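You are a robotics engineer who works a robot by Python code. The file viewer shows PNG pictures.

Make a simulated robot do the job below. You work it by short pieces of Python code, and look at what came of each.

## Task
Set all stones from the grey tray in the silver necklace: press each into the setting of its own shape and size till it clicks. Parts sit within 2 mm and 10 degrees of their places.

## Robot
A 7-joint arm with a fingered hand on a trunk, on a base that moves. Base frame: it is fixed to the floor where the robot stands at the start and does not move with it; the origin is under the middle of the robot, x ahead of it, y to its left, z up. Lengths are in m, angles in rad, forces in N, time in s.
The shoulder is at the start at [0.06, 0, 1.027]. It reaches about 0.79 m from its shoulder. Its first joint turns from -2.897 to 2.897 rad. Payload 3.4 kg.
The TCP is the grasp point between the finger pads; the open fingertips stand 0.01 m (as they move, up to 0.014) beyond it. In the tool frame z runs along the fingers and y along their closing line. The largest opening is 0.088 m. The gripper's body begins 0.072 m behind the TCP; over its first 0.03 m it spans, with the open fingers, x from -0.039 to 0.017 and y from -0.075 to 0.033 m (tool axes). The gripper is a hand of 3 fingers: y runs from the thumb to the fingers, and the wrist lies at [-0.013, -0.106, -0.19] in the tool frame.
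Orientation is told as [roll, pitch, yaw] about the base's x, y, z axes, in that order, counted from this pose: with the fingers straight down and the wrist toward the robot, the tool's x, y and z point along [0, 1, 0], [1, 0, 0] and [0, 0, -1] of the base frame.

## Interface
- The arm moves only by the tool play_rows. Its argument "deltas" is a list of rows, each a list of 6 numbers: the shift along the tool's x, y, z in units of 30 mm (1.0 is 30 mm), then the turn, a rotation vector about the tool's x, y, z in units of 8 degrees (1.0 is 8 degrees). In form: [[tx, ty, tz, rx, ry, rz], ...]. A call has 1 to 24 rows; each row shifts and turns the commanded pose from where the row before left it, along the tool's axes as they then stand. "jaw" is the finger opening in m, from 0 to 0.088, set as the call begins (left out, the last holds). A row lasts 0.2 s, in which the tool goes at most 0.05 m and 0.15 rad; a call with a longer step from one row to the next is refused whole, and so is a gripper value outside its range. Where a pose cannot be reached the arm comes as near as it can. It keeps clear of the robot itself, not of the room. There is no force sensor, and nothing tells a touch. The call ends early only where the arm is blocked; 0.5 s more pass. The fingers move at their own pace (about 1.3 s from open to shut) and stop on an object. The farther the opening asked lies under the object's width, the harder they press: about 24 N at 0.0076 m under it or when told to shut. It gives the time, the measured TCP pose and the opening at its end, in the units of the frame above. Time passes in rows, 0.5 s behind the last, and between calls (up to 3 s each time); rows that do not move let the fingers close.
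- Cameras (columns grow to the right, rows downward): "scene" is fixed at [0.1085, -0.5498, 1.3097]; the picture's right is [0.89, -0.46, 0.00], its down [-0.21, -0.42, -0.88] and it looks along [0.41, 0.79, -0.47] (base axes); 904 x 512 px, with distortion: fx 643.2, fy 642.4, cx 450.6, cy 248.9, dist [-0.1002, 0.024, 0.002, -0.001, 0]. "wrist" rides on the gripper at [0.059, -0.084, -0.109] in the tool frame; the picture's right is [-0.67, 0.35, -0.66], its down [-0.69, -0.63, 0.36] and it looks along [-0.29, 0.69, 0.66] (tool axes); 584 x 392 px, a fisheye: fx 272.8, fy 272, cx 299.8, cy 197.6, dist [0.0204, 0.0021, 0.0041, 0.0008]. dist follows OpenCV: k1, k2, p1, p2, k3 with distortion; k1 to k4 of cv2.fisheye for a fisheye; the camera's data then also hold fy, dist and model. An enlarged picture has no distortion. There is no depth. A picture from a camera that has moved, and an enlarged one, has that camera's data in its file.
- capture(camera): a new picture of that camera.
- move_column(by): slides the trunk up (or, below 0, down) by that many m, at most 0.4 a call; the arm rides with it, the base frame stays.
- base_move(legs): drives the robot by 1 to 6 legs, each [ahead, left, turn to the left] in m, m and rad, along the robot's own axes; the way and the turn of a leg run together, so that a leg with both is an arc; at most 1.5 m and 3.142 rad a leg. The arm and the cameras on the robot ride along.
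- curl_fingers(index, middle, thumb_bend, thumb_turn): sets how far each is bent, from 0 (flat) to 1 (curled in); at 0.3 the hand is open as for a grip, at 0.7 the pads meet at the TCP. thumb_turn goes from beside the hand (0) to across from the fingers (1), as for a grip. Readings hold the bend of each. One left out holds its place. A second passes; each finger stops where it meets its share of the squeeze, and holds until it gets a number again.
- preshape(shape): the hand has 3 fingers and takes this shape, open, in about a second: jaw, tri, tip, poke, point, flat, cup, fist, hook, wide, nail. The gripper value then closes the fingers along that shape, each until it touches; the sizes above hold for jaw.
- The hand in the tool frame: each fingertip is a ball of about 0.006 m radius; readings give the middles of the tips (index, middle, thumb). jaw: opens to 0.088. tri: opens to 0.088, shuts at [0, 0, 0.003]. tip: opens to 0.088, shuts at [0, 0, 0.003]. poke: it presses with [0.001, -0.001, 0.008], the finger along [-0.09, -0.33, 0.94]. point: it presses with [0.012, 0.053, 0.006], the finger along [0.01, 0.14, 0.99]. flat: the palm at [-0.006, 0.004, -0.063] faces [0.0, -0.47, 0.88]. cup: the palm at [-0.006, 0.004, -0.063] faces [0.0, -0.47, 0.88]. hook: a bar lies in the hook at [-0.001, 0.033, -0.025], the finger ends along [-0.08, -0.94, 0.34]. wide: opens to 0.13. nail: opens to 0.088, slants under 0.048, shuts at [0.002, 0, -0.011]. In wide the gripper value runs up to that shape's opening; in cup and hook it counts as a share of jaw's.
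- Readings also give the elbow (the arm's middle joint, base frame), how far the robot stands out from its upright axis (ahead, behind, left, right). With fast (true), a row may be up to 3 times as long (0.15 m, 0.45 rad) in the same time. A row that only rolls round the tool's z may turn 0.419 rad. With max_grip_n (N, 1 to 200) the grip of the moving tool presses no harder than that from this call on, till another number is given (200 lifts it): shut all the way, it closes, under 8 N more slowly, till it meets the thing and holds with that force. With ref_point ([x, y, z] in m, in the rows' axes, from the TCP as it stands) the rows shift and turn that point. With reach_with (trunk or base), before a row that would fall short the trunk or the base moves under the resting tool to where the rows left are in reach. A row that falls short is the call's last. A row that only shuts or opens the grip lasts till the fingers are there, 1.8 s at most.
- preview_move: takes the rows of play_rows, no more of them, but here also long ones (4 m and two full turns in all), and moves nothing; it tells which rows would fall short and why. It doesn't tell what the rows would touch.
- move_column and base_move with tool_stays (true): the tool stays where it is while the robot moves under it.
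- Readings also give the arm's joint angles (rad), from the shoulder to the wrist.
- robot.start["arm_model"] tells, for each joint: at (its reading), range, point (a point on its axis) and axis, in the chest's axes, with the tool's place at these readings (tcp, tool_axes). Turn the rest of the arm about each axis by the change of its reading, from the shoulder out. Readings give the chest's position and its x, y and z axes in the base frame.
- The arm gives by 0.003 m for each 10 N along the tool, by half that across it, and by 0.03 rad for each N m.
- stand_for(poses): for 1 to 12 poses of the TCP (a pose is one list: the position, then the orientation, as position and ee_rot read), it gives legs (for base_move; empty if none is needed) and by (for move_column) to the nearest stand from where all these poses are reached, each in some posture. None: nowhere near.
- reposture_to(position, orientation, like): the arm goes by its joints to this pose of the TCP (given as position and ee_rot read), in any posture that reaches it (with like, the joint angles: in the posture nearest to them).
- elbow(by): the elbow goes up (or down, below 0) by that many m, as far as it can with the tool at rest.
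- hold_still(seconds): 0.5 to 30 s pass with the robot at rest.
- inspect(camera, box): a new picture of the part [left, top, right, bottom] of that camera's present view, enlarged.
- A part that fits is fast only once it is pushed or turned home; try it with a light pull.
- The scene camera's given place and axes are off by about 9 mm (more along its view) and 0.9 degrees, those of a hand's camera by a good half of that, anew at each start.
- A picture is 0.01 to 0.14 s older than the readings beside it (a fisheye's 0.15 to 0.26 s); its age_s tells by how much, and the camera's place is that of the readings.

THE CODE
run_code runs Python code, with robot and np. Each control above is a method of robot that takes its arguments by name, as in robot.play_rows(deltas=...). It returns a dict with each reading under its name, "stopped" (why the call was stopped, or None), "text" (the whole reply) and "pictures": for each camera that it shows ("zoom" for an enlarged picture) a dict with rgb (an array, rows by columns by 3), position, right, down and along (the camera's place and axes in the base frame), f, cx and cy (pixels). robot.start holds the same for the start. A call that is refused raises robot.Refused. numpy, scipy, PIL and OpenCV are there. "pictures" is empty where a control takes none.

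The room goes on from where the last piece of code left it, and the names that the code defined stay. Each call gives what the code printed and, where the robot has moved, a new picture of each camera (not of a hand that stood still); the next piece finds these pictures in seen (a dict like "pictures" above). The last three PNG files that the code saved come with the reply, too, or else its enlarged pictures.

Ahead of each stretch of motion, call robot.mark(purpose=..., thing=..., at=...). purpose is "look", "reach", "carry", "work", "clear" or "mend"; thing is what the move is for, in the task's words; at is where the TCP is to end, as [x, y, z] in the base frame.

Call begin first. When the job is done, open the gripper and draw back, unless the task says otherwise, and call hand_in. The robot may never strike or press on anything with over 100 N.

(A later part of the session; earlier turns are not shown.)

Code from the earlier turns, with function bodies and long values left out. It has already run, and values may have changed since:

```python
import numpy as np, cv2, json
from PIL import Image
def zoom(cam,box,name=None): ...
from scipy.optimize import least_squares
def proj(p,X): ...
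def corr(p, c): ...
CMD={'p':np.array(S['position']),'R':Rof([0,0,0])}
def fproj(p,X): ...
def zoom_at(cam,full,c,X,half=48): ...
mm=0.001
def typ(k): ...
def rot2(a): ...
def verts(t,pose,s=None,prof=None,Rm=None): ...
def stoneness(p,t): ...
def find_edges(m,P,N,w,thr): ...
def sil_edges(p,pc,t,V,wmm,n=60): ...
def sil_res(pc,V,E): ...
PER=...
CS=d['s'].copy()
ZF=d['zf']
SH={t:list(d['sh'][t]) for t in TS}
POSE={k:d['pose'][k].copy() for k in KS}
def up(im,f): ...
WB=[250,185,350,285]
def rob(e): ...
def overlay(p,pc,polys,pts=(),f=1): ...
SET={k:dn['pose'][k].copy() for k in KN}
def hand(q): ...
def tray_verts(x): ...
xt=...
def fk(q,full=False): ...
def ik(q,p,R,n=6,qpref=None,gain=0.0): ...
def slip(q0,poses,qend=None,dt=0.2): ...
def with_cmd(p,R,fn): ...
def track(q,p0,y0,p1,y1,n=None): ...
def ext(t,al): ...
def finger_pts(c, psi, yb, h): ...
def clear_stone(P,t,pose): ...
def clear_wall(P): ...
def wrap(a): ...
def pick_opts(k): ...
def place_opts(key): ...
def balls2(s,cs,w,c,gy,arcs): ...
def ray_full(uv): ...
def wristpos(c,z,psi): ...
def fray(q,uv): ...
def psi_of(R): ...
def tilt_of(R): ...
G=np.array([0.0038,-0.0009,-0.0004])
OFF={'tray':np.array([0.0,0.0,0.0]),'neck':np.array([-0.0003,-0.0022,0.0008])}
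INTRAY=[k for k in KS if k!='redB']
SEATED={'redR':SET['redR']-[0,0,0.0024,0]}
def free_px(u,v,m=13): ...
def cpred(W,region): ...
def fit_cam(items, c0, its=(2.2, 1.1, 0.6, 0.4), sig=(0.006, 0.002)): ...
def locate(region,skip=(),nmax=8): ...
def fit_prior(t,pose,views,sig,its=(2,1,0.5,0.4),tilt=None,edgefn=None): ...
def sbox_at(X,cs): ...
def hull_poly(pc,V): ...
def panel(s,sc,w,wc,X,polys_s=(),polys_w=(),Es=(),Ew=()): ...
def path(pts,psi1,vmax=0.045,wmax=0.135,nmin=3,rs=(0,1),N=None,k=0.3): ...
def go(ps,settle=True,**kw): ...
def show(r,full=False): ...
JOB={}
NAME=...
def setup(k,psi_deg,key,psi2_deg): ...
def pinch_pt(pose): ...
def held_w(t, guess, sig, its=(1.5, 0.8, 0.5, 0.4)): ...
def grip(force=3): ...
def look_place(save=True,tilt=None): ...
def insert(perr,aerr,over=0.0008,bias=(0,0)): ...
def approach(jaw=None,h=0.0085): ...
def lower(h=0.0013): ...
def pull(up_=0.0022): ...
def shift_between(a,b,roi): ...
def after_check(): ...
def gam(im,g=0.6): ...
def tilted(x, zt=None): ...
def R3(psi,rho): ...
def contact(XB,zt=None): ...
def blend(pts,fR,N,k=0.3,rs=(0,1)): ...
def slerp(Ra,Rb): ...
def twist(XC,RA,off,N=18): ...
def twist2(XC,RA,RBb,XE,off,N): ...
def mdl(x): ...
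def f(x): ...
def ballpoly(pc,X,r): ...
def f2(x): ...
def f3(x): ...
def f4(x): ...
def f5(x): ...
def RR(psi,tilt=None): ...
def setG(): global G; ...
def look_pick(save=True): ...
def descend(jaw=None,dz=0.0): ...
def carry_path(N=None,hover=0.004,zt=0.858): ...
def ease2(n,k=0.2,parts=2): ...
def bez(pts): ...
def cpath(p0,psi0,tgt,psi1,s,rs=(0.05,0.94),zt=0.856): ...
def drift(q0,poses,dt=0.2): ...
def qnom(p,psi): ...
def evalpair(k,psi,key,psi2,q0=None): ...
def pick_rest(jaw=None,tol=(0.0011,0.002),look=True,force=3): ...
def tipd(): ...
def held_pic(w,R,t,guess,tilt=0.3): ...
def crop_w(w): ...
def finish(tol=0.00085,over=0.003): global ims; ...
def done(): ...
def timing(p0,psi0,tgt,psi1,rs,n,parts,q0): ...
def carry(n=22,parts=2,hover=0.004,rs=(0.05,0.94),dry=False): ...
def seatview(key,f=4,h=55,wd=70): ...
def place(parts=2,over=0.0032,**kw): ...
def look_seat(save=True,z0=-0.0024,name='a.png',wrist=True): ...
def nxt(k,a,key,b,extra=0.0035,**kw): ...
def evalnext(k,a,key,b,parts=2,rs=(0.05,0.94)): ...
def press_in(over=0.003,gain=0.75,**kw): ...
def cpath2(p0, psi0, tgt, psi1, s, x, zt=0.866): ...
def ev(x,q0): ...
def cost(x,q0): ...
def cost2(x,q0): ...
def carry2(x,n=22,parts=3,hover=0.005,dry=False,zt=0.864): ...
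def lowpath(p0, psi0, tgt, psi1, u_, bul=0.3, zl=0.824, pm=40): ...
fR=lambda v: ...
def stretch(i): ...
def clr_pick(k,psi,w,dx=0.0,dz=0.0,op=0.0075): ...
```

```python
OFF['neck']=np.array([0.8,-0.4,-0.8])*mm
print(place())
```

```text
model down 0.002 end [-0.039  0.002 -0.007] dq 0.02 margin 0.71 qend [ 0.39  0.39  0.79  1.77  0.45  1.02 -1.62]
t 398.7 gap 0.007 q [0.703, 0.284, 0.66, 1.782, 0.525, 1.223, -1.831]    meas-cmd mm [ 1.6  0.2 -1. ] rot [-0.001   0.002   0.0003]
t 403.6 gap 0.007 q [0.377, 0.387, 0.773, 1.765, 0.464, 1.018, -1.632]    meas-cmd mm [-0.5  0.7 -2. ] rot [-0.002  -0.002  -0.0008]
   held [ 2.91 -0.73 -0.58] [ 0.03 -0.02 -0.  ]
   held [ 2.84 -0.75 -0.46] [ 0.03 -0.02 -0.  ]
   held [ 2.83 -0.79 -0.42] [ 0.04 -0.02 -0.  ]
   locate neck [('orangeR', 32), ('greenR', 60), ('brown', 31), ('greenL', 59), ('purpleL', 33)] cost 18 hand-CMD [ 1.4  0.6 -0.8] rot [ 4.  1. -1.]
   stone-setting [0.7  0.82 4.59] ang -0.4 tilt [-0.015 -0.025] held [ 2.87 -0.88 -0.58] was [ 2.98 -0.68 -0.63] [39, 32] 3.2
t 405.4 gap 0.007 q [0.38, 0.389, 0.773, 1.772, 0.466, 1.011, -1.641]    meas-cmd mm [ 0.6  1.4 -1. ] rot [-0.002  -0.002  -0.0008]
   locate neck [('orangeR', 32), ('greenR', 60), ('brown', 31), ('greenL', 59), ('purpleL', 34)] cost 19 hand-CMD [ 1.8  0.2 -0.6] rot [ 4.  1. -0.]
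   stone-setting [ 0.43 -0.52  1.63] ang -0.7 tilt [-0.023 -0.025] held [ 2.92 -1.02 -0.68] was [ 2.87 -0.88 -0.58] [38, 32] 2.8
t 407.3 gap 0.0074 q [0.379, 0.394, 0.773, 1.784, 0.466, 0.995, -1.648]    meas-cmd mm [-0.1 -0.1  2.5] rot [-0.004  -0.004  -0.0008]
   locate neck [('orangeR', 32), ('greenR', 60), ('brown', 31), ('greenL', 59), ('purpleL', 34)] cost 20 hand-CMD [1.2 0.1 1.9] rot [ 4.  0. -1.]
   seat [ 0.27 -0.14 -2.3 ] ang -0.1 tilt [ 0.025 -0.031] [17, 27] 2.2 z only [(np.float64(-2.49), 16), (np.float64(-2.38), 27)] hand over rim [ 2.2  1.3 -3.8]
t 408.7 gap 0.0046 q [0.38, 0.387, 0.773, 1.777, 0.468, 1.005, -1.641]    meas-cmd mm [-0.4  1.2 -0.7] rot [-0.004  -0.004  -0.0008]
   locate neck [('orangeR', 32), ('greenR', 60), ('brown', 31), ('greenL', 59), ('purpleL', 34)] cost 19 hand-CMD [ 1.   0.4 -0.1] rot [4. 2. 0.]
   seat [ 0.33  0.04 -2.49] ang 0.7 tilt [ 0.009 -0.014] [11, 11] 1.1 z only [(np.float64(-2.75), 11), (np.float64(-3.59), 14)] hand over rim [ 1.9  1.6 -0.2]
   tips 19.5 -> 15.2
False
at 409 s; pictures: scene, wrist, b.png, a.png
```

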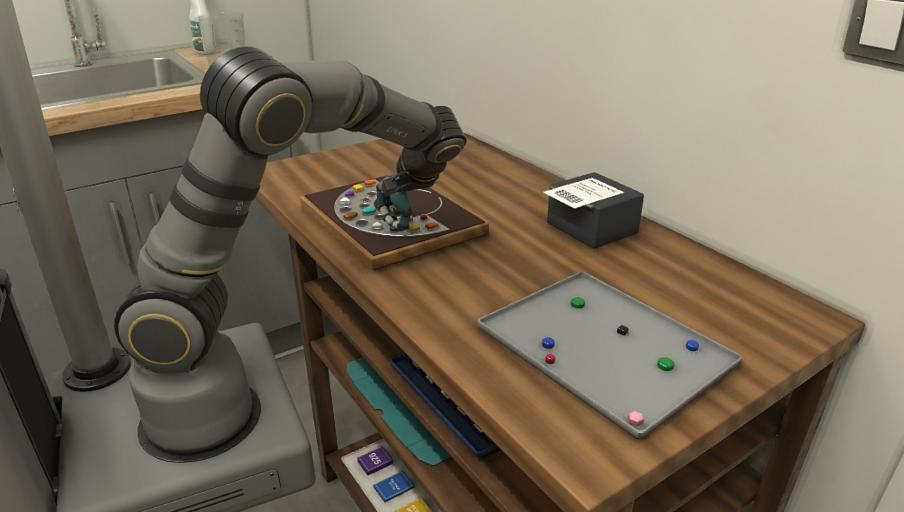

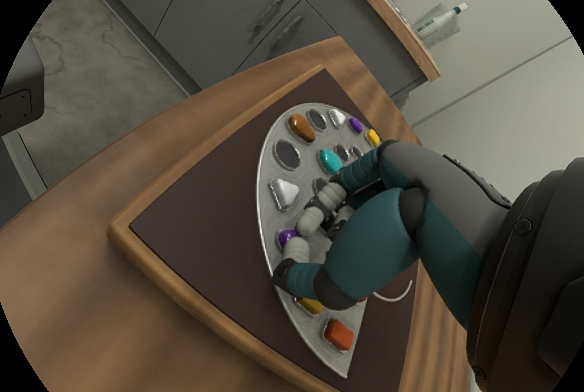

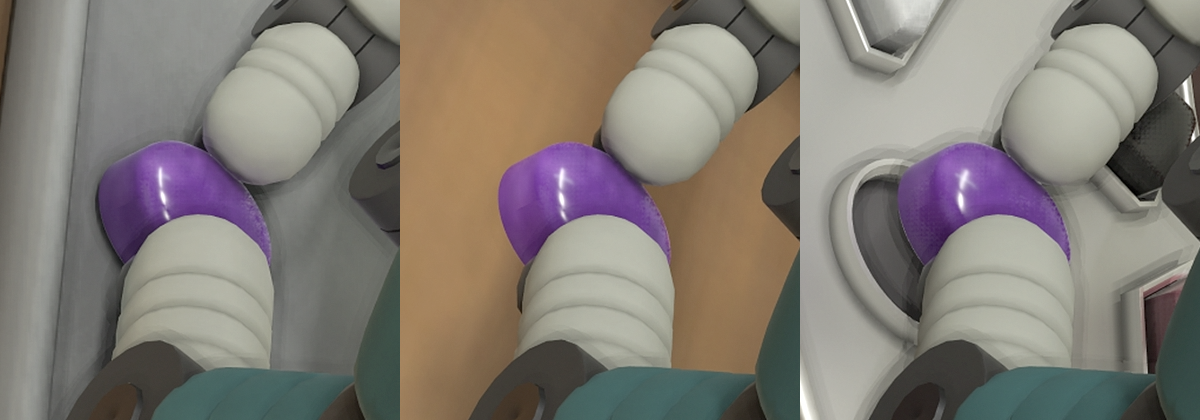

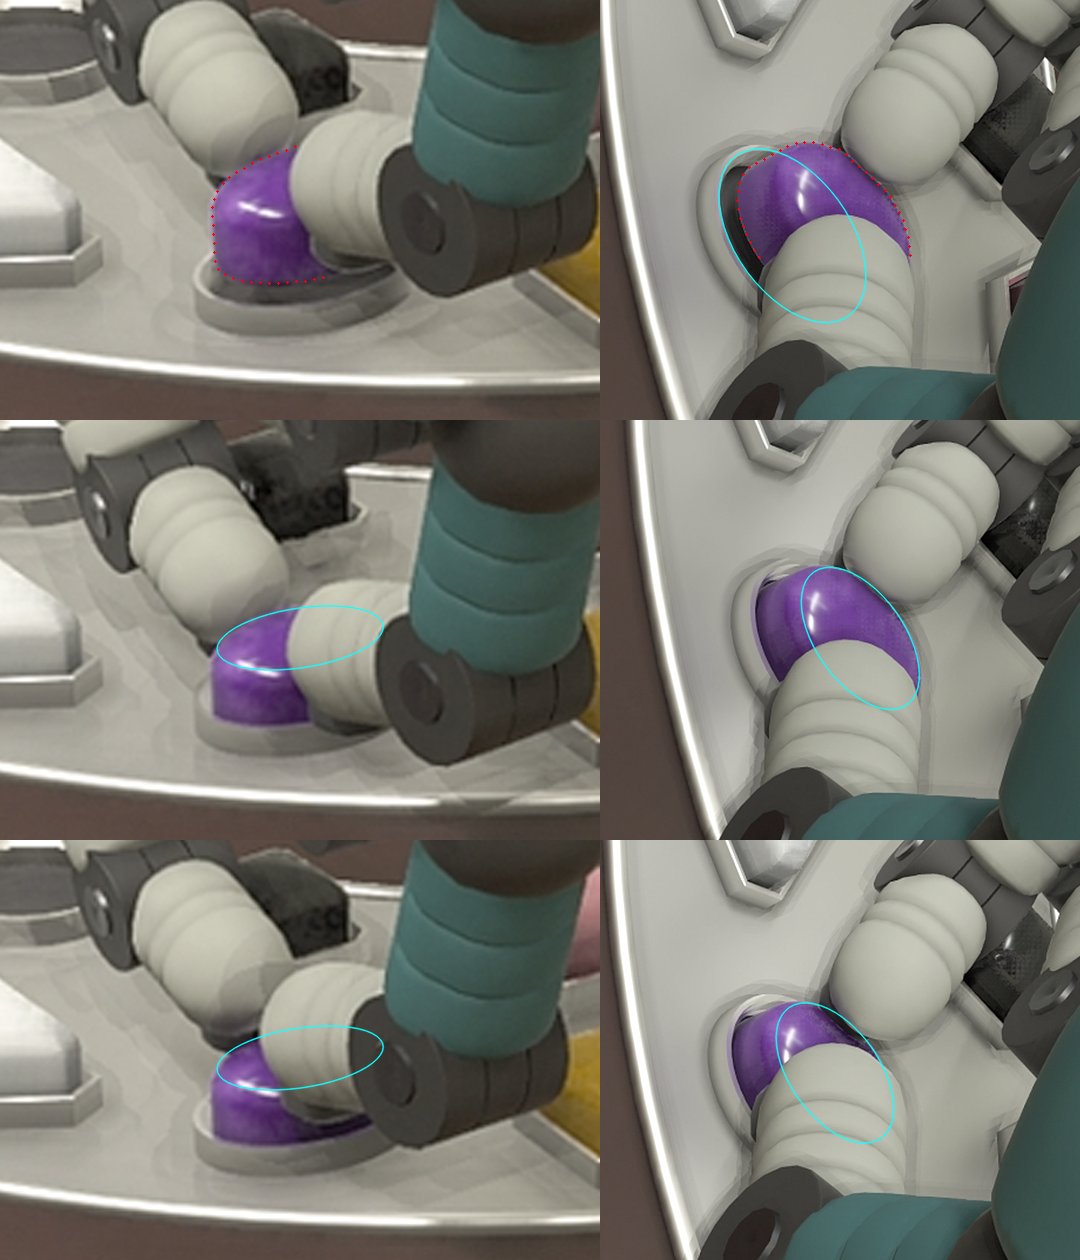

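```python
GX,GZ=3.2,-0.9; TILT=-0.03; OFF['tray']=np.array([0.0,-0.6,-2.0])*mm
if nxt('greenB',10,'greenR',65,tol=(0.0008,0.002)): carry(dry=True)
```

```text
greenB -> greenR psi [10. 65.] w 19.8 wall 45.4 tray nbrs []
   rows 20 max dq 0.09 margin 0.78 every row is in reach

t 413.6 gap 0.0228 q [0.7, 0.719, 0.206, 1.213, 0.457, 0.763, -1.014]    meas-cmd mm [ 0.3  0.7 -3.5] rot [0.005  0.003  0.0035]
   locate tray [('blackA', 60), ('greenA', 57)] cost 5 hand-CMD [-1.3 -0.6 -3.3] rot [1. 2. 3.]
   stone-map [ 0.76  0.02 -0.09] 0.0 [45, 24] 8.3
   to go [ 2.05  0.03 -7.27] dpsi 0.0
   after purpleR z -4.07 5 0.7
t 415.1 gap 0.0228 q [0.698, 0.735, 0.208, 1.208, 0.457, 0.752, -1.018]    meas-cmd mm [-0.2  0.7 -2. ] rot [0.005  0.003  0.0035]
   locate tray [('blackA', 59), ('greenA', 55)] cost 4 hand-CMD [-1.  -0.8 -2.1] rot [ 1. -1.  4.]
   stone-map [ 0.83  0.1  -0.13] 0.0 [40, 19] 6.8
   to go [-0.24  0.29 -1.27] dpsi 0.0
   in tool axes [ 0.33 -0.22  1.27]
   small correction
t 416.2 gap 0.0228 q [0.698, 0.737, 0.208, 1.21, 0.459, 0.749, -1.019]    meas-cmd mm [ 0.4 -0.5 -1.9] rot [0.005  0.003  0.0035]
   locate tray [('blackA', 60), ('greenA', 55)] cost 4 hand-CMD [-1.  -1.1 -2.2] rot [ 1. -0.  3.]
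   stone-map [ 0.84  0.02 -0.1 ] 0.0 [39, 13] 4.9
   to go [-0.04  0.23 -0.02] dpsi 0.0
   in tool axes [0.23 0.   0.02]
t 417.5 gap 0.0145 q [0.698, 0.735, 0.208, 1.21, 0.459, 0.75, -1.019]    meas-cmd mm [-0.3  0.2 -0.8] rot [0.005  0.003  0.0035]
   before [ 3.43  0.12 -0.88] -10.4 gripped [ 5.14  0.11 -0.94] -10.4 32 1.7
   tips 26.8
   model down 0.003 end [-0.018  0.109 -0.058] dq 0.06 margin 0.43 qend [ 0.36  0.    0.86  2.13  0.76  0.56 -1.2 ]
at 418 s; pictures: scene, wrist, b.png, a.png
```

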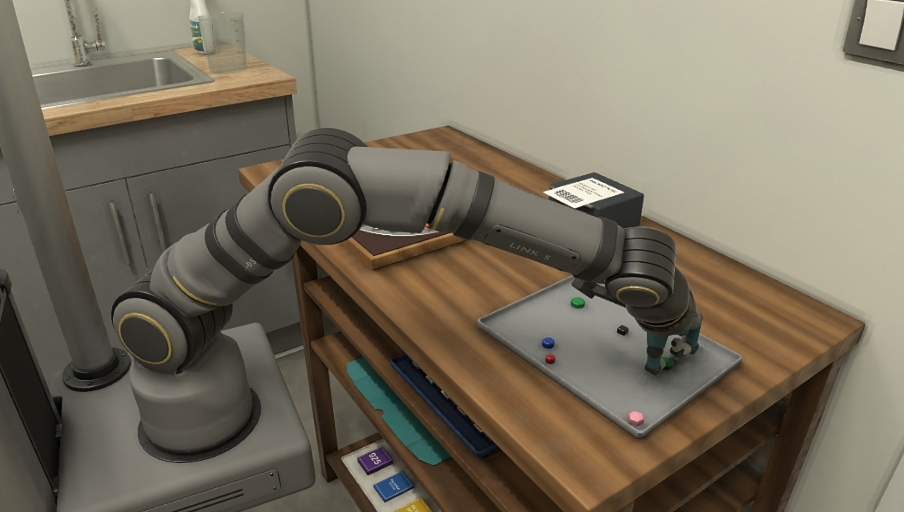

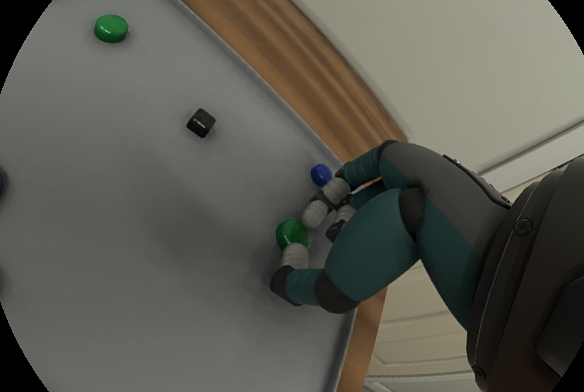

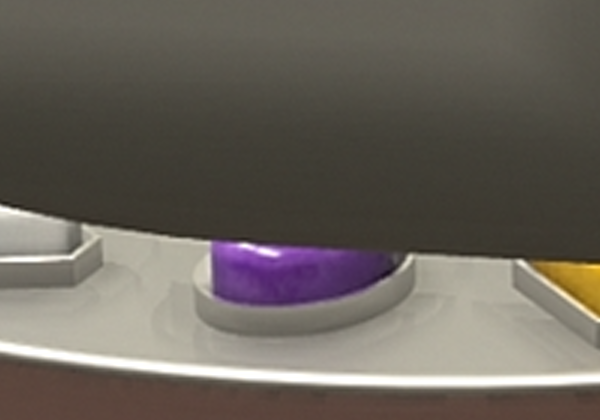

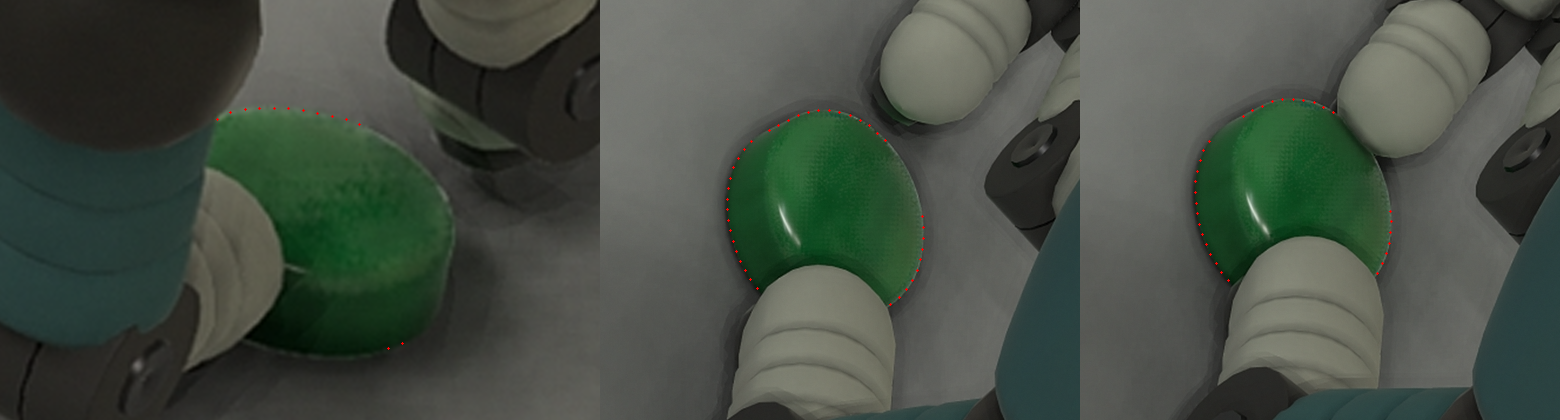

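```python
h0=JOB['held']; h,im,n,cost=held_w('green',h0,[0.0015,0.0015,0.0002,0.1]); print((h[0]*1000).round(2),(h0[0]*1000).round(2))
p0=CMD['p'].copy(); R=CMD['R']; robot.mark(purpose='carry',thing=NAME['green'],at=(SET['greenR'][:3]-[0,0,0.0024]).tolist())
go([(p0+[0,0,z_],R) for z_ in (0.001,0.0028,0.0042)])
h2,im2,n,cost=held_w('green',h0,[0.0015,0.0015,0.0002,0.1]); print((h2[0]*1000).round(2),tipd())
Image.fromarray(np.hstack([im,im2])).save('a.png')
```

```text
[ 5.18  0.07 -1.  ] [ 5.14  0.11 -0.94]
t 419.1 gap 0.013 q [0.696, 0.733, 0.204, 1.199, 0.456, 0.761, -1.012]    meas-cmd mm [ 1.1 -0.2 -1.2] rot [0.005  0.003  0.0035]
[ 5.96 -0.68 -0.87] 28.2
at 419 s; pictures: scene, wrist, a.png
```

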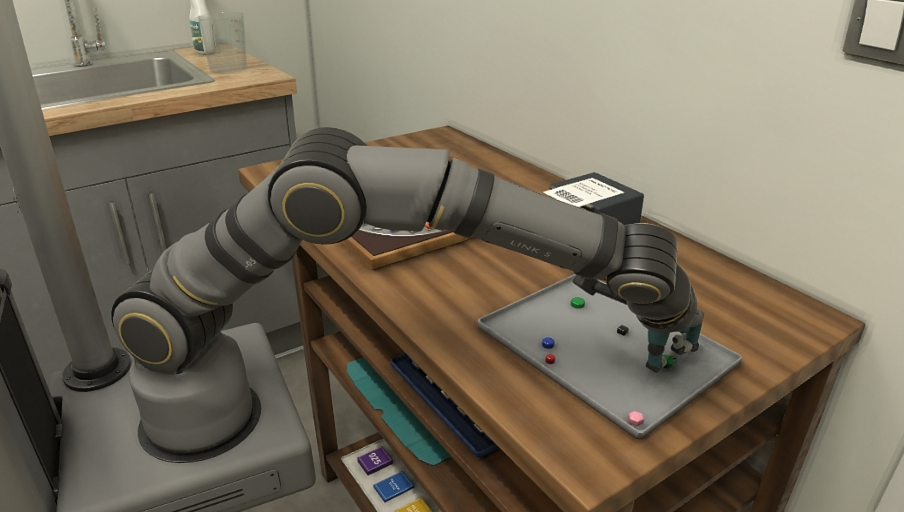

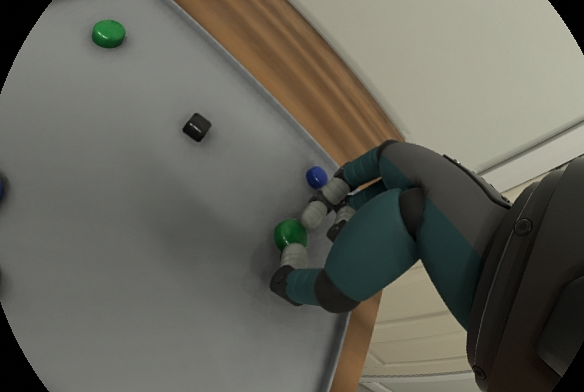

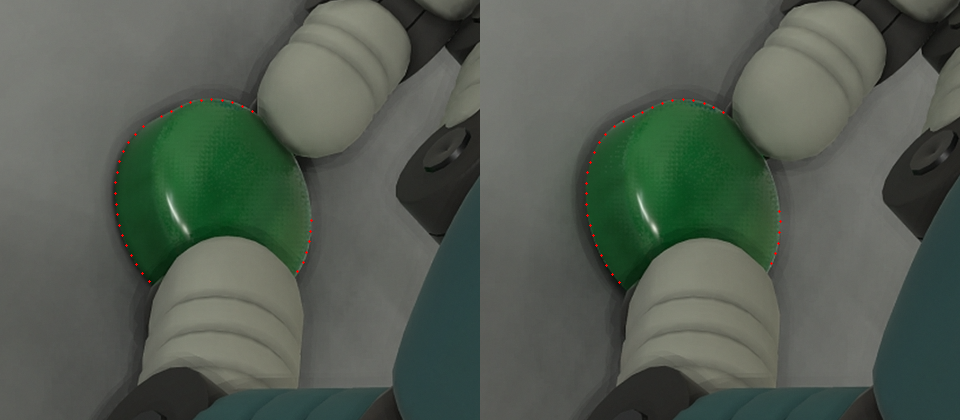

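```python
JOB['held']=(np.array([5.5,-0.1,-0.3])*mm,h0[1]); OFF['neck']=np.array([0.0,-1.0,-0.4])*mm
print(place())
```

```text
model down 0.003 end [-0.018  0.109 -0.056] dq 0.06 margin 0.44 qend [ 0.35  0.02  0.85  2.12  0.74  0.56 -1.18]
t 424.1 gap 0.0129 q [0.572, -0.01, 0.56, 2.072, 0.768, 0.738, -1.323]    meas-cmd mm [-0.7  1.3 -1.8] rot [ 0.003  -0.003  -0.0011]
t 428.9 gap 0.0129 q [0.293, 0.019, 0.794, 2.122, 0.742, 0.562, -1.183]    meas-cmd mm [-1.1  1.1 -0.7] rot [ 0.004   0.     -0.0005]
   held [ 5.7  -0.07 -0.14] [-0.01  0.01  0.  ]
   held [ 5.91 -0.31 -0.31] [-0.01  0.03  0.  ]
   held [ 6.11 -0.22 -0.39] [-0.01  0.03  0.  ]
   locate neck [('brown', 27), ('purpleR', 31), ('greenL', 60), ('blueL', 58), ('yellowR', 31), ('blackL', 59), ('redR', 34), ('orangeR', 32)] cost 23 hand-CMD [-0.7 -0.8 -0.8] rot [ 3.  2. -0.]
   stone-setting [-1.07  0.54  3.81] ang 0.0 tilt [0.026 0.014] held [ 5.96  0.06 -0.15] was [ 5.5 -0.1 -0.3] [36, 19] 1.5
t 430.7 gap 0.0129 q [0.291, 0.031, 0.794, 2.122, 0.738, 0.555, -1.187]    meas-cmd mm [-0.9 -0.1 -1.8] rot [ 0.004   0.     -0.0005]
   locate neck [('brown', 28), ('purpleR', 32), ('greenL', 60), ('blueL', 58), ('yellowR', 31), ('blackL', 59), ('redR', 34), ('orangeR', 32)] cost 24 hand-CMD [-0.4 -0.6 -0.7] rot [2. 3. 0.]
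   stone-setting [0.36 0.27 1.27] ang 0.0 tilt [0.026 0.017] held [ 5.94  0.1  -0.06] was [ 5.96  0.06 -0.15] [39, 18] 1.5
t 432.6 gap 0.014 q [0.288, 0.044, 0.794, 2.129, 0.744, 0.534, -1.199]    meas-cmd mm [-0.7  0.2  1.9] rot [ 0.002  -0.001   0.0005]
   locate neck [('brown', 26), ('purpleR', 32), ('greenL', 60), ('yellowR', 31), ('blackL', 59), ('redR', 34), ('orangeR', 32), ('pinkL', 58)] cost 24 hand-CMD [-0.2 -0.5  1.5] rot [4. 1. 0.]
   seat [ 0.06 -0.06 -2.46] ang  tilt [ 0.01  -0.008] [9, 22] 0.7 z only [(np.float64(-2.52), 9), (np.float64(-2.43), 22)] hand over rim [ 5.6 -2.5 -3.5]
t 434.5 gap 0.0082 q [0.291, 0.033, 0.792, 2.126, 0.744, 0.552, -1.194]    meas-cmd mm [-1.5  0.2 -1.5] rot [ 0.002   0.     -0.0005]
   locate neck [('brown', 26), ('purpleR', 31), ('greenL', 60), ('yellowR', 31), ('blackL', 59), ('redR', 34), ('orangeR', 32), ('pinkL', 59)] cost 27 hand-CMD [-0.2 -0.7 -0.7] rot [3. 3. 0.]
   seat [ 0.14 -0.02 -2.43] ang  tilt [ 0.002 -0.012] [9, 10] 0.2 z only [(np.float64(-2.6), 9), (np.float64(-2.42), 11)] hand over rim [ 5.6 -2.7 -0. ]
   tips 27.5 -> 19.0
True
at 435 s; pictures: scene, wrist, b.png, a.png
```

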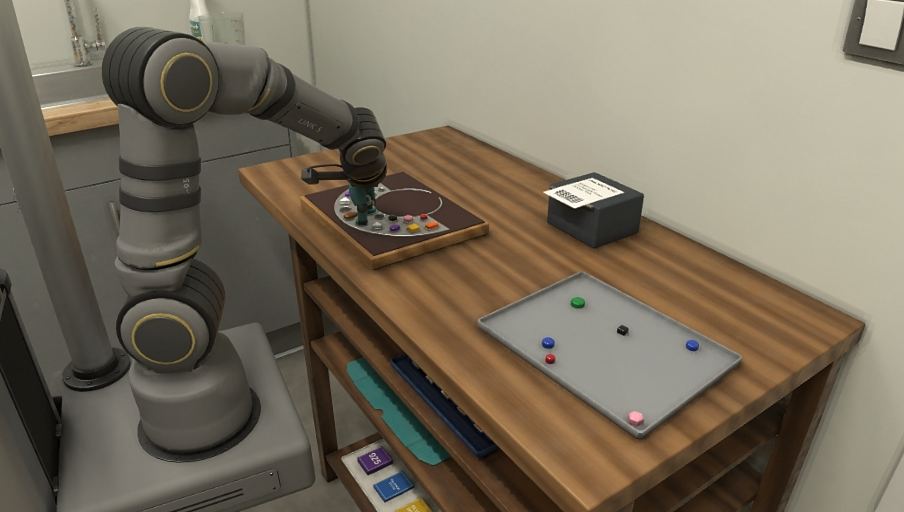

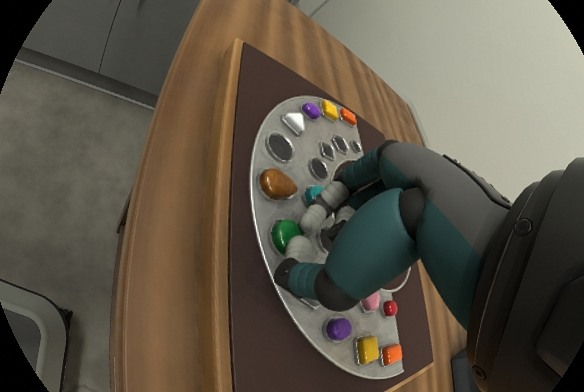

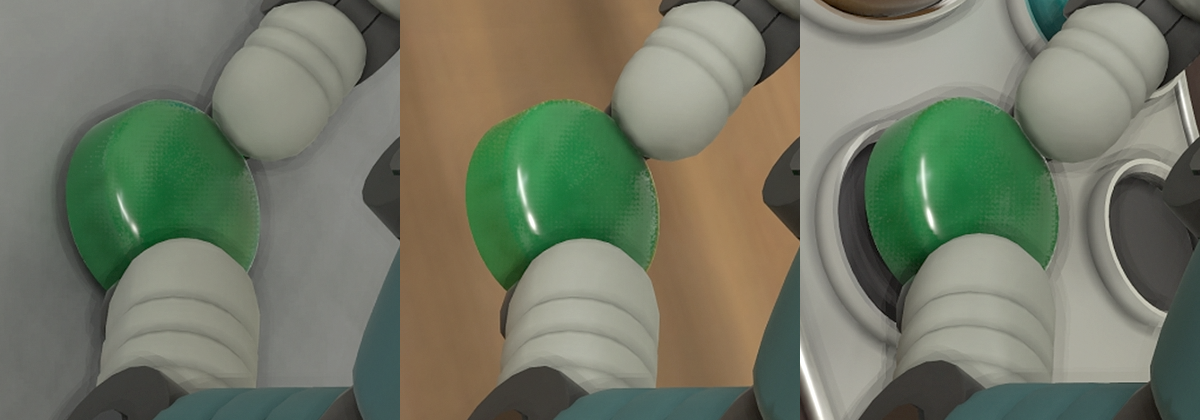

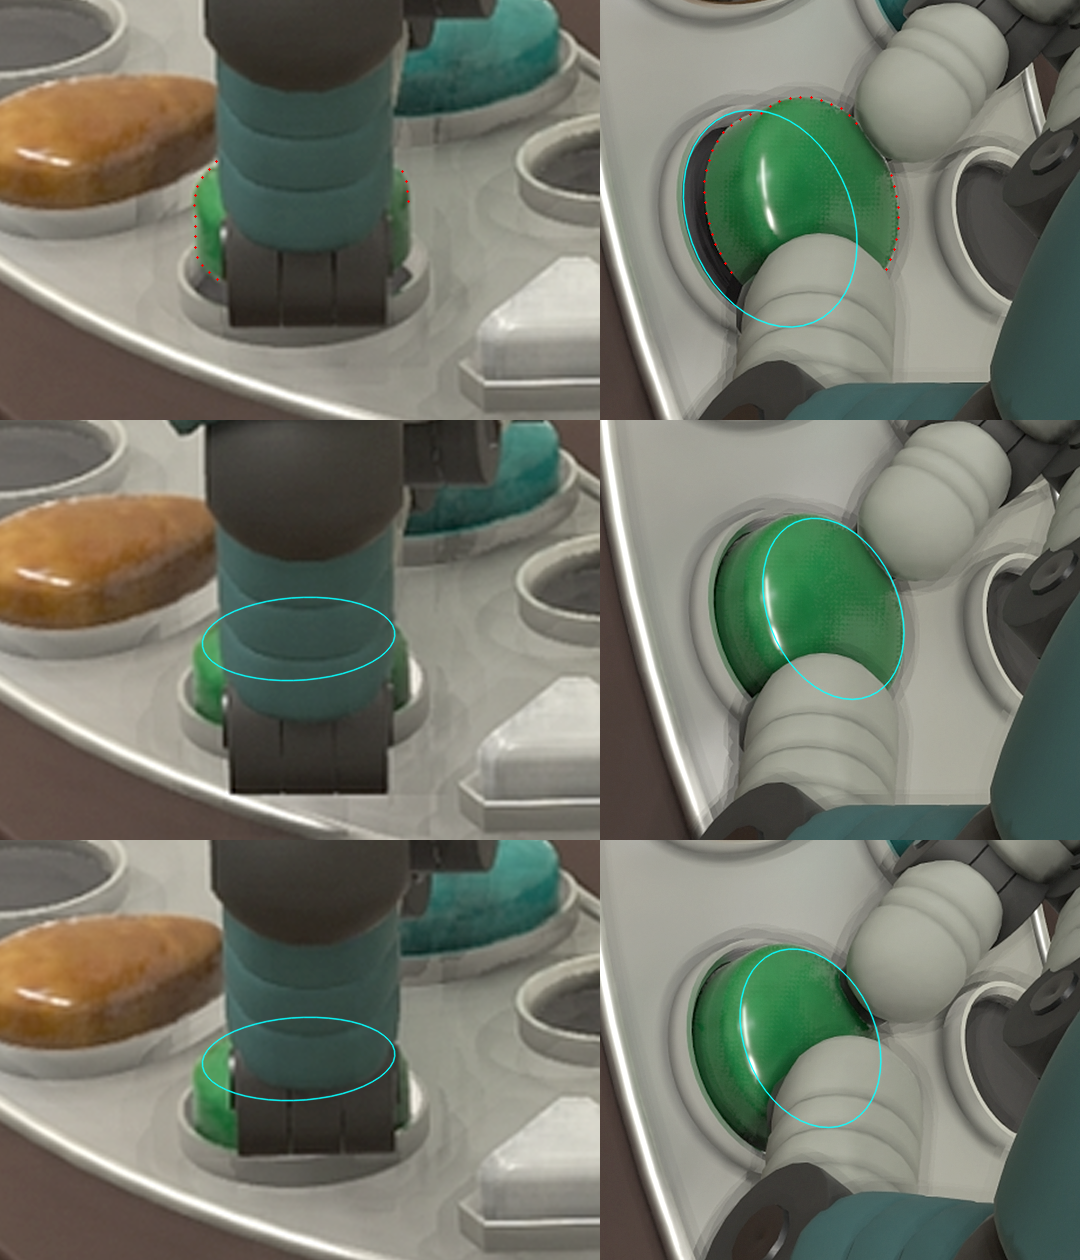

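```python
done()
s=zoom('scene',[565,370,715,455]); sc=corr(s,CS)
def traypoly(m,z): return np.c_[xt[:2]+(np.array([[1,1],[-1,1],[-1,-1],[1,-1]])*(xt[3:5]-m))@rot2(xt[2]).T,np.full(4,z)]
Image.fromarray(np.vstack([gam(up(s['rgb'],2),0.8)[250:850,400:1400],gam(overlay(s,sc,[traypoly(0,xt[5]),traypoly(0.003,xt[5]),traypoly(0.003,ZF)],[],2),0.8)[250:850,400:1400]])).save('a.png')
```

```text
at 435 s; pictures: a.png
```

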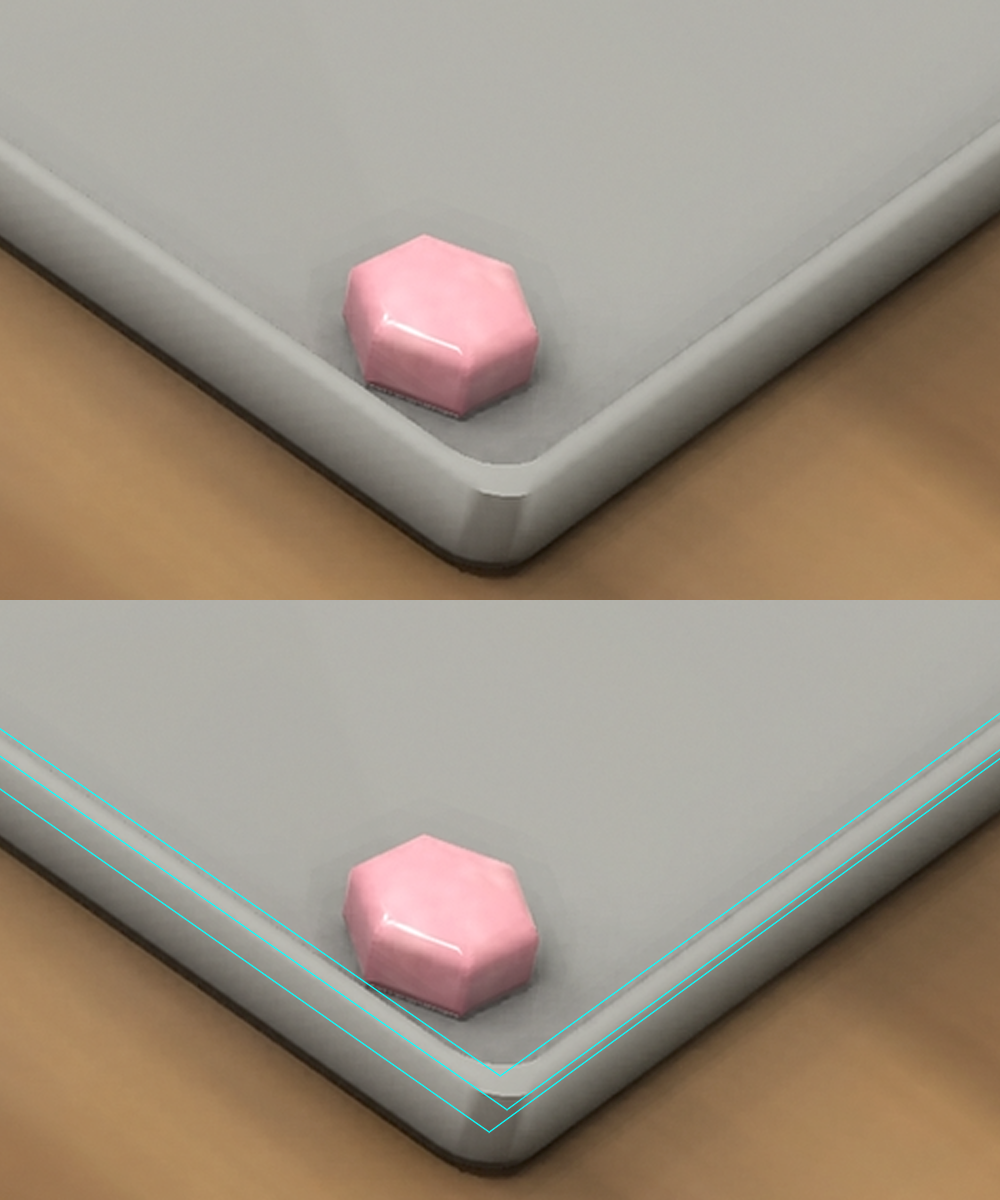

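```python
def clr2(k,psi,w,tilt,gt,gi,dz=0.0,dx=0.0):
    e=np.array([np.cos(psi),np.sin(psi)]); c=POSE[k][:2]+e*(gi-gt)/2+dx*np.array([-e[1],e[0]])
    P=finger_pts(c,psi,w/2+0.0035+(gi+gt)/2,ZF+0.0106+dz); y=(P[:,:2]-POSE[k][:2])@e; P[:,2]-=y*(tilt+0.05)
    return round(clear_wall(P)*1000,1),round((P[:,2]-P[:,3]-ZF).min()*1000,1)
for psi in (-26.6,33.4):
    for tl in (-0.03,0.02,0.05,0.08): print(psi,tl,[clr2('pinkB',np.radians(psi),0.0155,tl,g*mm,(5-g)*mm,dx=0.0005) for g in (0.0,1.0,2.0,3.0)])
for tl in (-0.05,-0.08,-0.11): print(-86.6,tl,[clr2('pinkB',np.radians(-86.6),0.0155,tl,(5-g)*mm,g*mm) for g in (0.0,1.0,2.0,3.0)])
```

```text
-26.6 -0.03 [(np.float64(-0.5), np.float64(2.2)), (np.float64(-0.8), np.float64(2.2)), (np.float64(-0.9), np.float64(2.3)), (np.float64(-1.0), np.float64(2.3))]
-26.6 0.02 [(np.float64(-1.1), np.float64(1.3)), (np.float64(-0.8), np.float64(1.4)), (np.float64(-0.5), np.float64(1.4)), (np.float64(-0.3), np.float64(1.5))]
-26.6 0.05 [(np.float64(-1.8), np.float64(0.7)), (np.float64(-1.5), np.float64(0.8)), (np.float64(-1.3), np.float64(0.9)), (np.float64(-1.0), np.float64(1.0))]
-26.6 0.08 [(np.float64(-2.6), np.float64(0.2)), (np.float64(-2.4), np.float64(0.3)), (np.float64(-2.1), np.float64(0.4)), (np.float64(-1.7), np.float64(0.6))]
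33.4 -0.03 [(np.float64(-1.1), np.float64(2.2)), (np.float64(-1.4), np.float64(2.2)), (np.float64(-1.5), np.float64(2.3)), (np.float64(-1.5), np.float64(2.3))]
33.4 0.02 [(np.float64(-0.5), np.float64(1.3)), (np.float64(-0.7), np.float64(1.4)), (np.float64(-1.0), np.float64(1.4)), (np.float64(-1.0), np.float64(1.5))]
33.4 0.05 [(np.float64(-0.1), np.float64(0.7)), (np.float64(-0.4), np.float64(0.8)), (np.float64(-1.0), np.float64(0.9)), (np.float64(-1.0), np.float64(1.0))]
33.4 0.08 [(np.float64(0.3), np.float64(0.2)), (np.float64(-0.4), np.float64(0.3)), (np.float64(-1.0), np.float64(0.4)), (np.float64(-1.0), np.float64(0.6))]
-86.6 -0.05 [(np.float64(-0.7), np.float64(2.6)), (np.float64(-0.9), np.float64(2.6)), (np.float64(-1.2), np.float64(2.6)), (np.float64(-1.6), np.float64(2.6))]
-86.6 -0.08 [(np.float64(-0.3), np.float64(2.0)), (np.float64(-0.4), np.float64(2.1)), (np.float64(-0.8), np.float64(2.1)), (np.float64(-1.1), np.float64(2.1))]
-86.6 -0.11 [(np.float64(0.2), np.float64(1.5)), (np.float64(0.1), np.float64(1.5)), (np.float64(-0.3), np.float64(1.6)), (np.float64(-0.6), np.float64(1.7))]
at 435 s; pictures: none, as the robot has not moved
```

```python
res_=[]
for psi in (-28,-25,-22,-19):
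    for tl in (-0.02,0.0,0.015,0.03,0.05):
        for dx in (0.0005,0.0012):
            res_.append((clr2('pinkB',np.radians(psi),0.0155,tl,1.5*mm,2.5*mm,dz=0.0004,dx=dx),psi,tl,dx))
res_.sort(key=lambda a:-a[0][0]); [print(r_) for r_ in res_[:10]]; print([r_ for r_ in res_ if r_[1]==-25][:2])
```

```text
((np.float64(0.6), np.float64(1.4)), -19, 0.05, 0.0012)
((np.float64(0.5), np.float64(1.7)), -22, 0.03, 0.0012)
((np.float64(0.4), np.float64(1.9)), -25, 0.015, 0.0012)
((np.float64(0.4), np.float64(1.7)), -22, 0.03, 0.0005)
((np.float64(0.3), np.float64(1.9)), -25, 0.015, 0.0005)
((np.float64(0.3), np.float64(1.9)), -22, 0.015, 0.0012)
((np.float64(0.3), np.float64(1.4)), -22, 0.05, 0.0012)
((np.float64(0.3), np.float64(1.7)), -19, 0.03, 0.0012)
((np.float64(0.2), np.float64(2.2)), -28, 0.0, 0.0012)
((np.float64(0.2), np.float64(1.7)), -25, 0.03, 0.0012)
[((np.float64(0.4), np.float64(1.9)), -25, 0.015, 0.0012), ((np.float64(0.3), np.float64(1.9)), -25, 0.015, 0.0005)]
at 435 s; pictures: none, as the robot has not moved
```

```python
def rim_fit(W,c0,k=None,items=(),use_rim=True,sigp=0.0015,its=(1.6,0.9,0.5)):
    # camera from the tray's outline (wood against grey), the stone itself and any other stones
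    c=c0.copy(); TV=tray_verts(xt); pics=[]
    if use_rim:
        Q=TV[:8]; segs=[(Q[i],Q[(i+1)%8]) for i in (1,3,5,7)]; q=corr(W,c0); cand=[]
        for j,(a,b) in enumerate(segs):
            nrm=np.cross(b-a,[0,0,1]); nrm/=np.linalg.norm(nrm)
            if (q['position']-a)@nrm>-0.01: continue        # far walls only: their top edge is the outline
            for t_ in np.linspace(0.06,0.94,9):
                X=a+(b-a)*t_; u,v=fproj(q,X)[0]
                if (X-q['position'])@q['along']>0.02 and free_px(u,v,22): cand.append((j,X,a,b,nrm))
        for j in range(4):
            cj=[c_ for c_ in cand if c_[0]==j]
            for c_ in ([cj[0],cj[len(cj)//2],cj[-1]] if len(cj)>2 else cj): pics.append((zoom_at('wrist',W,c0,c_[1],half=40),)+c_[1:])
    items=list(items)+([(k,zoom('wrist',WB))] if k else [])
    for wmm in its:
        RE=[]
        for p,X,a,b,nrm in pics:
            pc=corr(p,c); d=(b-a)/np.linalg.norm(b-a); Pp=X+np.linspace(-0.006,0.006,7)[:,None]*d; uv=proj(pc,Pp); tn=uv[-1]-uv[0]; tn/=np.linalg.norm(tn); N=np.array([tn[1],-tn[0]])
            if (proj(pc,X+nrm*0.002)[0]-uv[3])@N<0: N=-N
            s_=p['f']/np.linalg.norm(X-pc['position'])*mm; E,ok=find_edges(-stoneness(p,'orange'),uv,np.tile(N,(7,1)),max(4,(wmm+0.8)*s_),3); RE.append((E[ok],N,s_))
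        ED=[sil_edges(p,corr(p,c),typ(j),verts(typ(j),POSE[j]),wmm) for j,p in items]
        def f(x):
            c_=x[:6]; r=[(c_-c0)[:3]/0.005,(c_-c0)[3:]/sigp,[(x[6]-RIMB[0])/RIMB[1]]]
            for (p,X,a,b,nrm),(E,N,s_) in zip(pics,RE):
                if len(E)>3:
                    pc=corr(p,c_); d=(b-a)/np.linalg.norm(b-a); uv=proj(pc,np.array([X-0.006*d,X+0.006*d])); tn=uv[1]-uv[0]; tn/=np.linalg.norm(tn); n_=np.array([tn[1],-tn[0]]); n_*=np.sign(n_@N)
                    r.append([rob(np.array([np.median((E-uv[0])@n_)/s_-x[6]])/0.15)[0]])
            for (j,p),(E,s_) in zip(items,ED):
                if len(E)>5: r.append(rob(sil_res(corr(p,c_),verts(typ(j),POSE[j]),E)/np.hypot(0.6,0.05*s_)))
            return np.concatenate(r)
        o=least_squares(f,np.r_[c,RIMB[0]],x_scale=[0.001]*6+[0.3]); c=o.x[:6]
    hp,hR=hand(corr(W,c)); print('   rim fit: rims',[len(e[0]) for e in RE],'stones',[len(e[0]) for e in ED],'cost',round(o.cost,1),'rim bias',round(o.x[6],2),'hand-CMD',((hp-CMD['p'])*1000).round(1))
    return c,o
RIMB=[-0.3,0.4]
GX,GZ=3.5,-0.55; TILT=0.018; OFF['tray']=np.array([-0.8,0.0,-2.2])*mm
setup('pinkB',-27,'pinkL',97.5); JOB['psi']+=np.radians(2.0)
approach(jaw=0.019,h=0.0095); look_pick(True); Image.fromarray(after_check()).save('b.png')
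L=JOB['L']; c0=cpred(L['W'],'tray')
rim_fit(L['W'],c0,'pinkB',use_rim=False); rim_fit(L['W'],c0,'pinkB'); rim_fit(L['W'],L['c'],'pinkB',items=[(i[1],i[2]) for i in L['items']])
Image.fromarray(JOB['im']).save('a.png')
```

```text
pinkB -> pinkL psi [-26.6  97.5] w 15.5 wall -2.3 tray nbrs []
   rows 20 max dq 0.16 margin 0.32 every row is in reach

t 439.5 gap 0.0188 q [0.885, 0.415, 0.258, 1.667, 0.094, 0.459, -0.323]    meas-cmd mm [-0.5  0.1 -2. ] rot [ 0.001  -0.001   0.0021]
   locate tray [('redA', 60), ('blackA', 56), ('blueB', 60)] cost 6 hand-CMD [-3.1  0.3 -3.4] rot [-1. -4. -2.]
   stone-map [-0.03  0.13 -0.2 ] -0.2 [44, 60] 2.4
   to go [ 2.31 -0.2  -8.5 ] dpsi -2.1
   after greenR z -2.47 33 0.8
   rim fit: rims [] stones [13] cost 0.3 rim bias -0.3 hand-CMD [-1.5  0.3 -3.2]
   rim fit: rims [7, 7, 7, 7, 7] stones [44] cost 1.7 rim bias -0.35 hand-CMD [-3.1  0.2 -3.2]
   rim fit: rims [7, 7, 7, 7, 7] stones [60, 56, 60, 44] cost 10.2 rim bias -0.12 hand-CMD [-3.1  0.3 -3.1]
at 440 s; pictures: scene, wrist, b.png, a.png
```

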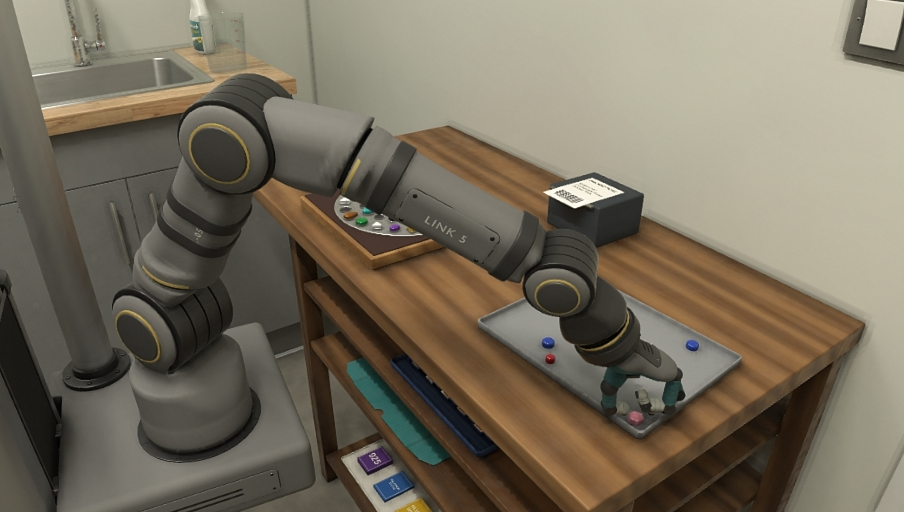

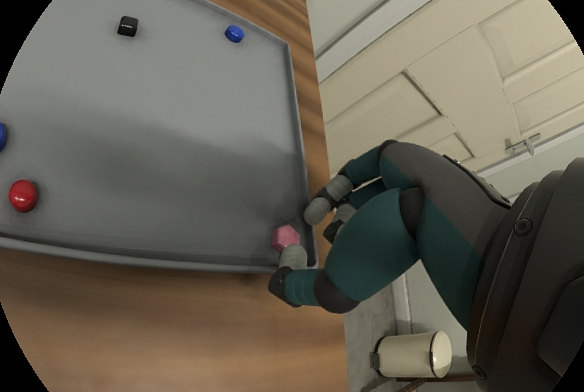

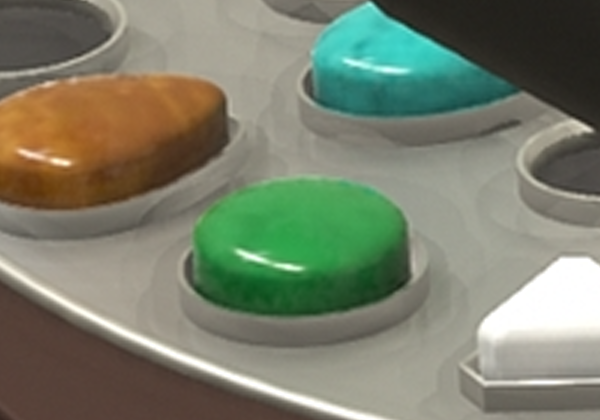

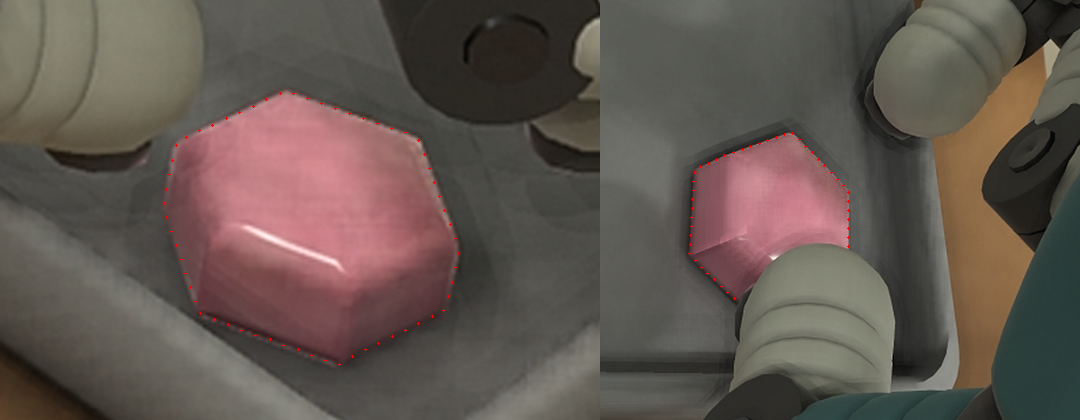

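```python
RIMB=[-0.2,0.25]
def look_pick(save=True):
    k,t=JOB['k'],JOB['t']; L=locate('tray')
    if L['n']<5:
        c,o=rim_fit(L['W'],L['c'],k if JOB.get('own',True) else None,items=[(i[1],i[2]) for i in L['items']],its=(2.6,1.5,0.8,0.5) if L['n']<2 else (1.2,0.6)); L['c']=c; L['hp'],L['hR']=hand(corr(L['W'],c))
    w=zoom('wrist',WB); s=zoom('scene',sbox_at(POSE[k][:3],CS)); wc,sc=corr(w,L['c']),corr(s,CS)
    pr,_,o,ED,V=fit_prior(t,POSE[k],[(w,wc),(s,sc)],[0.002,0.002,0.0003,0.1],its=(1.5,0.8,0.4))
    print('   stone-map',((pr-POSE[k])[:3]*1000).round(2),round(np.degrees(pr[3]-POSE[k][3]),1),[len(e[0]) for e in ED],round(o.cost,1))
    JOB.update(pose=pr,L=L,err=pinch_pt(pr)-(L['hp']+L['hR']@G),dpsi=wrap(pr[3]+JOB['al']-psi_of(L['hR'])) if t in PER else 0.0)
    print('   to go',(JOB['err']*1000).round(2),'dpsi',round(np.degrees(JOB['dpsi']),1))
    JOB['im']=panel(s,sc,w,wc,pr[:3],Es=[ED[1][0]],Ew=[ED[0][0]])
    if save: Image.fromarray(JOB['im']).save('a.png')
G[1]-=0.0003; look_pick(False); JOB['dpsi']=0.0
pick_rest(look=False)
```

```text
locate tray [('redA', 60), ('blackA', 56), ('blueB', 60)] cost 6 hand-CMD [-3.1  0.3 -3.4] rot [-1. -4. -2.]
   rim fit: rims [7, 7, 7, 7, 7] stones [60, 57, 60, 44] cost 13.2 rim bias -0.12 hand-CMD [-3.1  0.3 -3.1]
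   stone-map [-0.02 -0.   -0.02] -0.4 [44, 58] 2.1
   to go [ 2.57 -0.4  -8.63] dpsi -2.3
t 441.0 gap 0.0195 q [0.876, 0.435, 0.255, 1.665, 0.089, 0.443, -0.318]    meas-cmd mm [ 0.5  0.5 -0.3] rot [ 0.     -0.     -0.0009]
   locate tray [('blueB', 60), ('blackA', 58)] cost 3 hand-CMD [-3.1  0.8 -1.4] rot [-2. -1. -1.]
   rim fit: rims [7, 7, 7, 7] stones [60, 60, 40] cost 13.7 rim bias -0.11 hand-CMD [-3.   1.  -1.4]
   stone-map [-0.04 -0.01 -0.02] -0.5 [40, 49] 2.3
   to go [-0.12 -0.72 -1.67] dpsi -2.3
   in tool axes [-0.7   0.22  1.66]
   small correction
t 442.1 gap 0.0193 q [0.874, 0.435, 0.253, 1.663, 0.089, 0.445, -0.316]    meas-cmd mm [0.5 1.4 1.4] rot [ 0.     -0.     -0.0009]
   locate tray [('blueB', 60), ('blackA', 58)] cost 3 hand-CMD [-3.2  1.5  0.1] rot [-2. -1. -1.]
   rim fit: rims [7, 7, 7, 7] stones [60, 60, 41] cost 14.1 rim bias -0.11 hand-CMD [-3.2  1.8  0.2]
   stone-map [-0.06 -0.03 -0.06] -0.6 [41, 48] 3.9
   to go [ 0.11 -0.95 -1.87] dpsi -2.4
   in tool axes [-0.82  0.53  1.86]
at 442 s; pictures: scene, wrist, a.png
```

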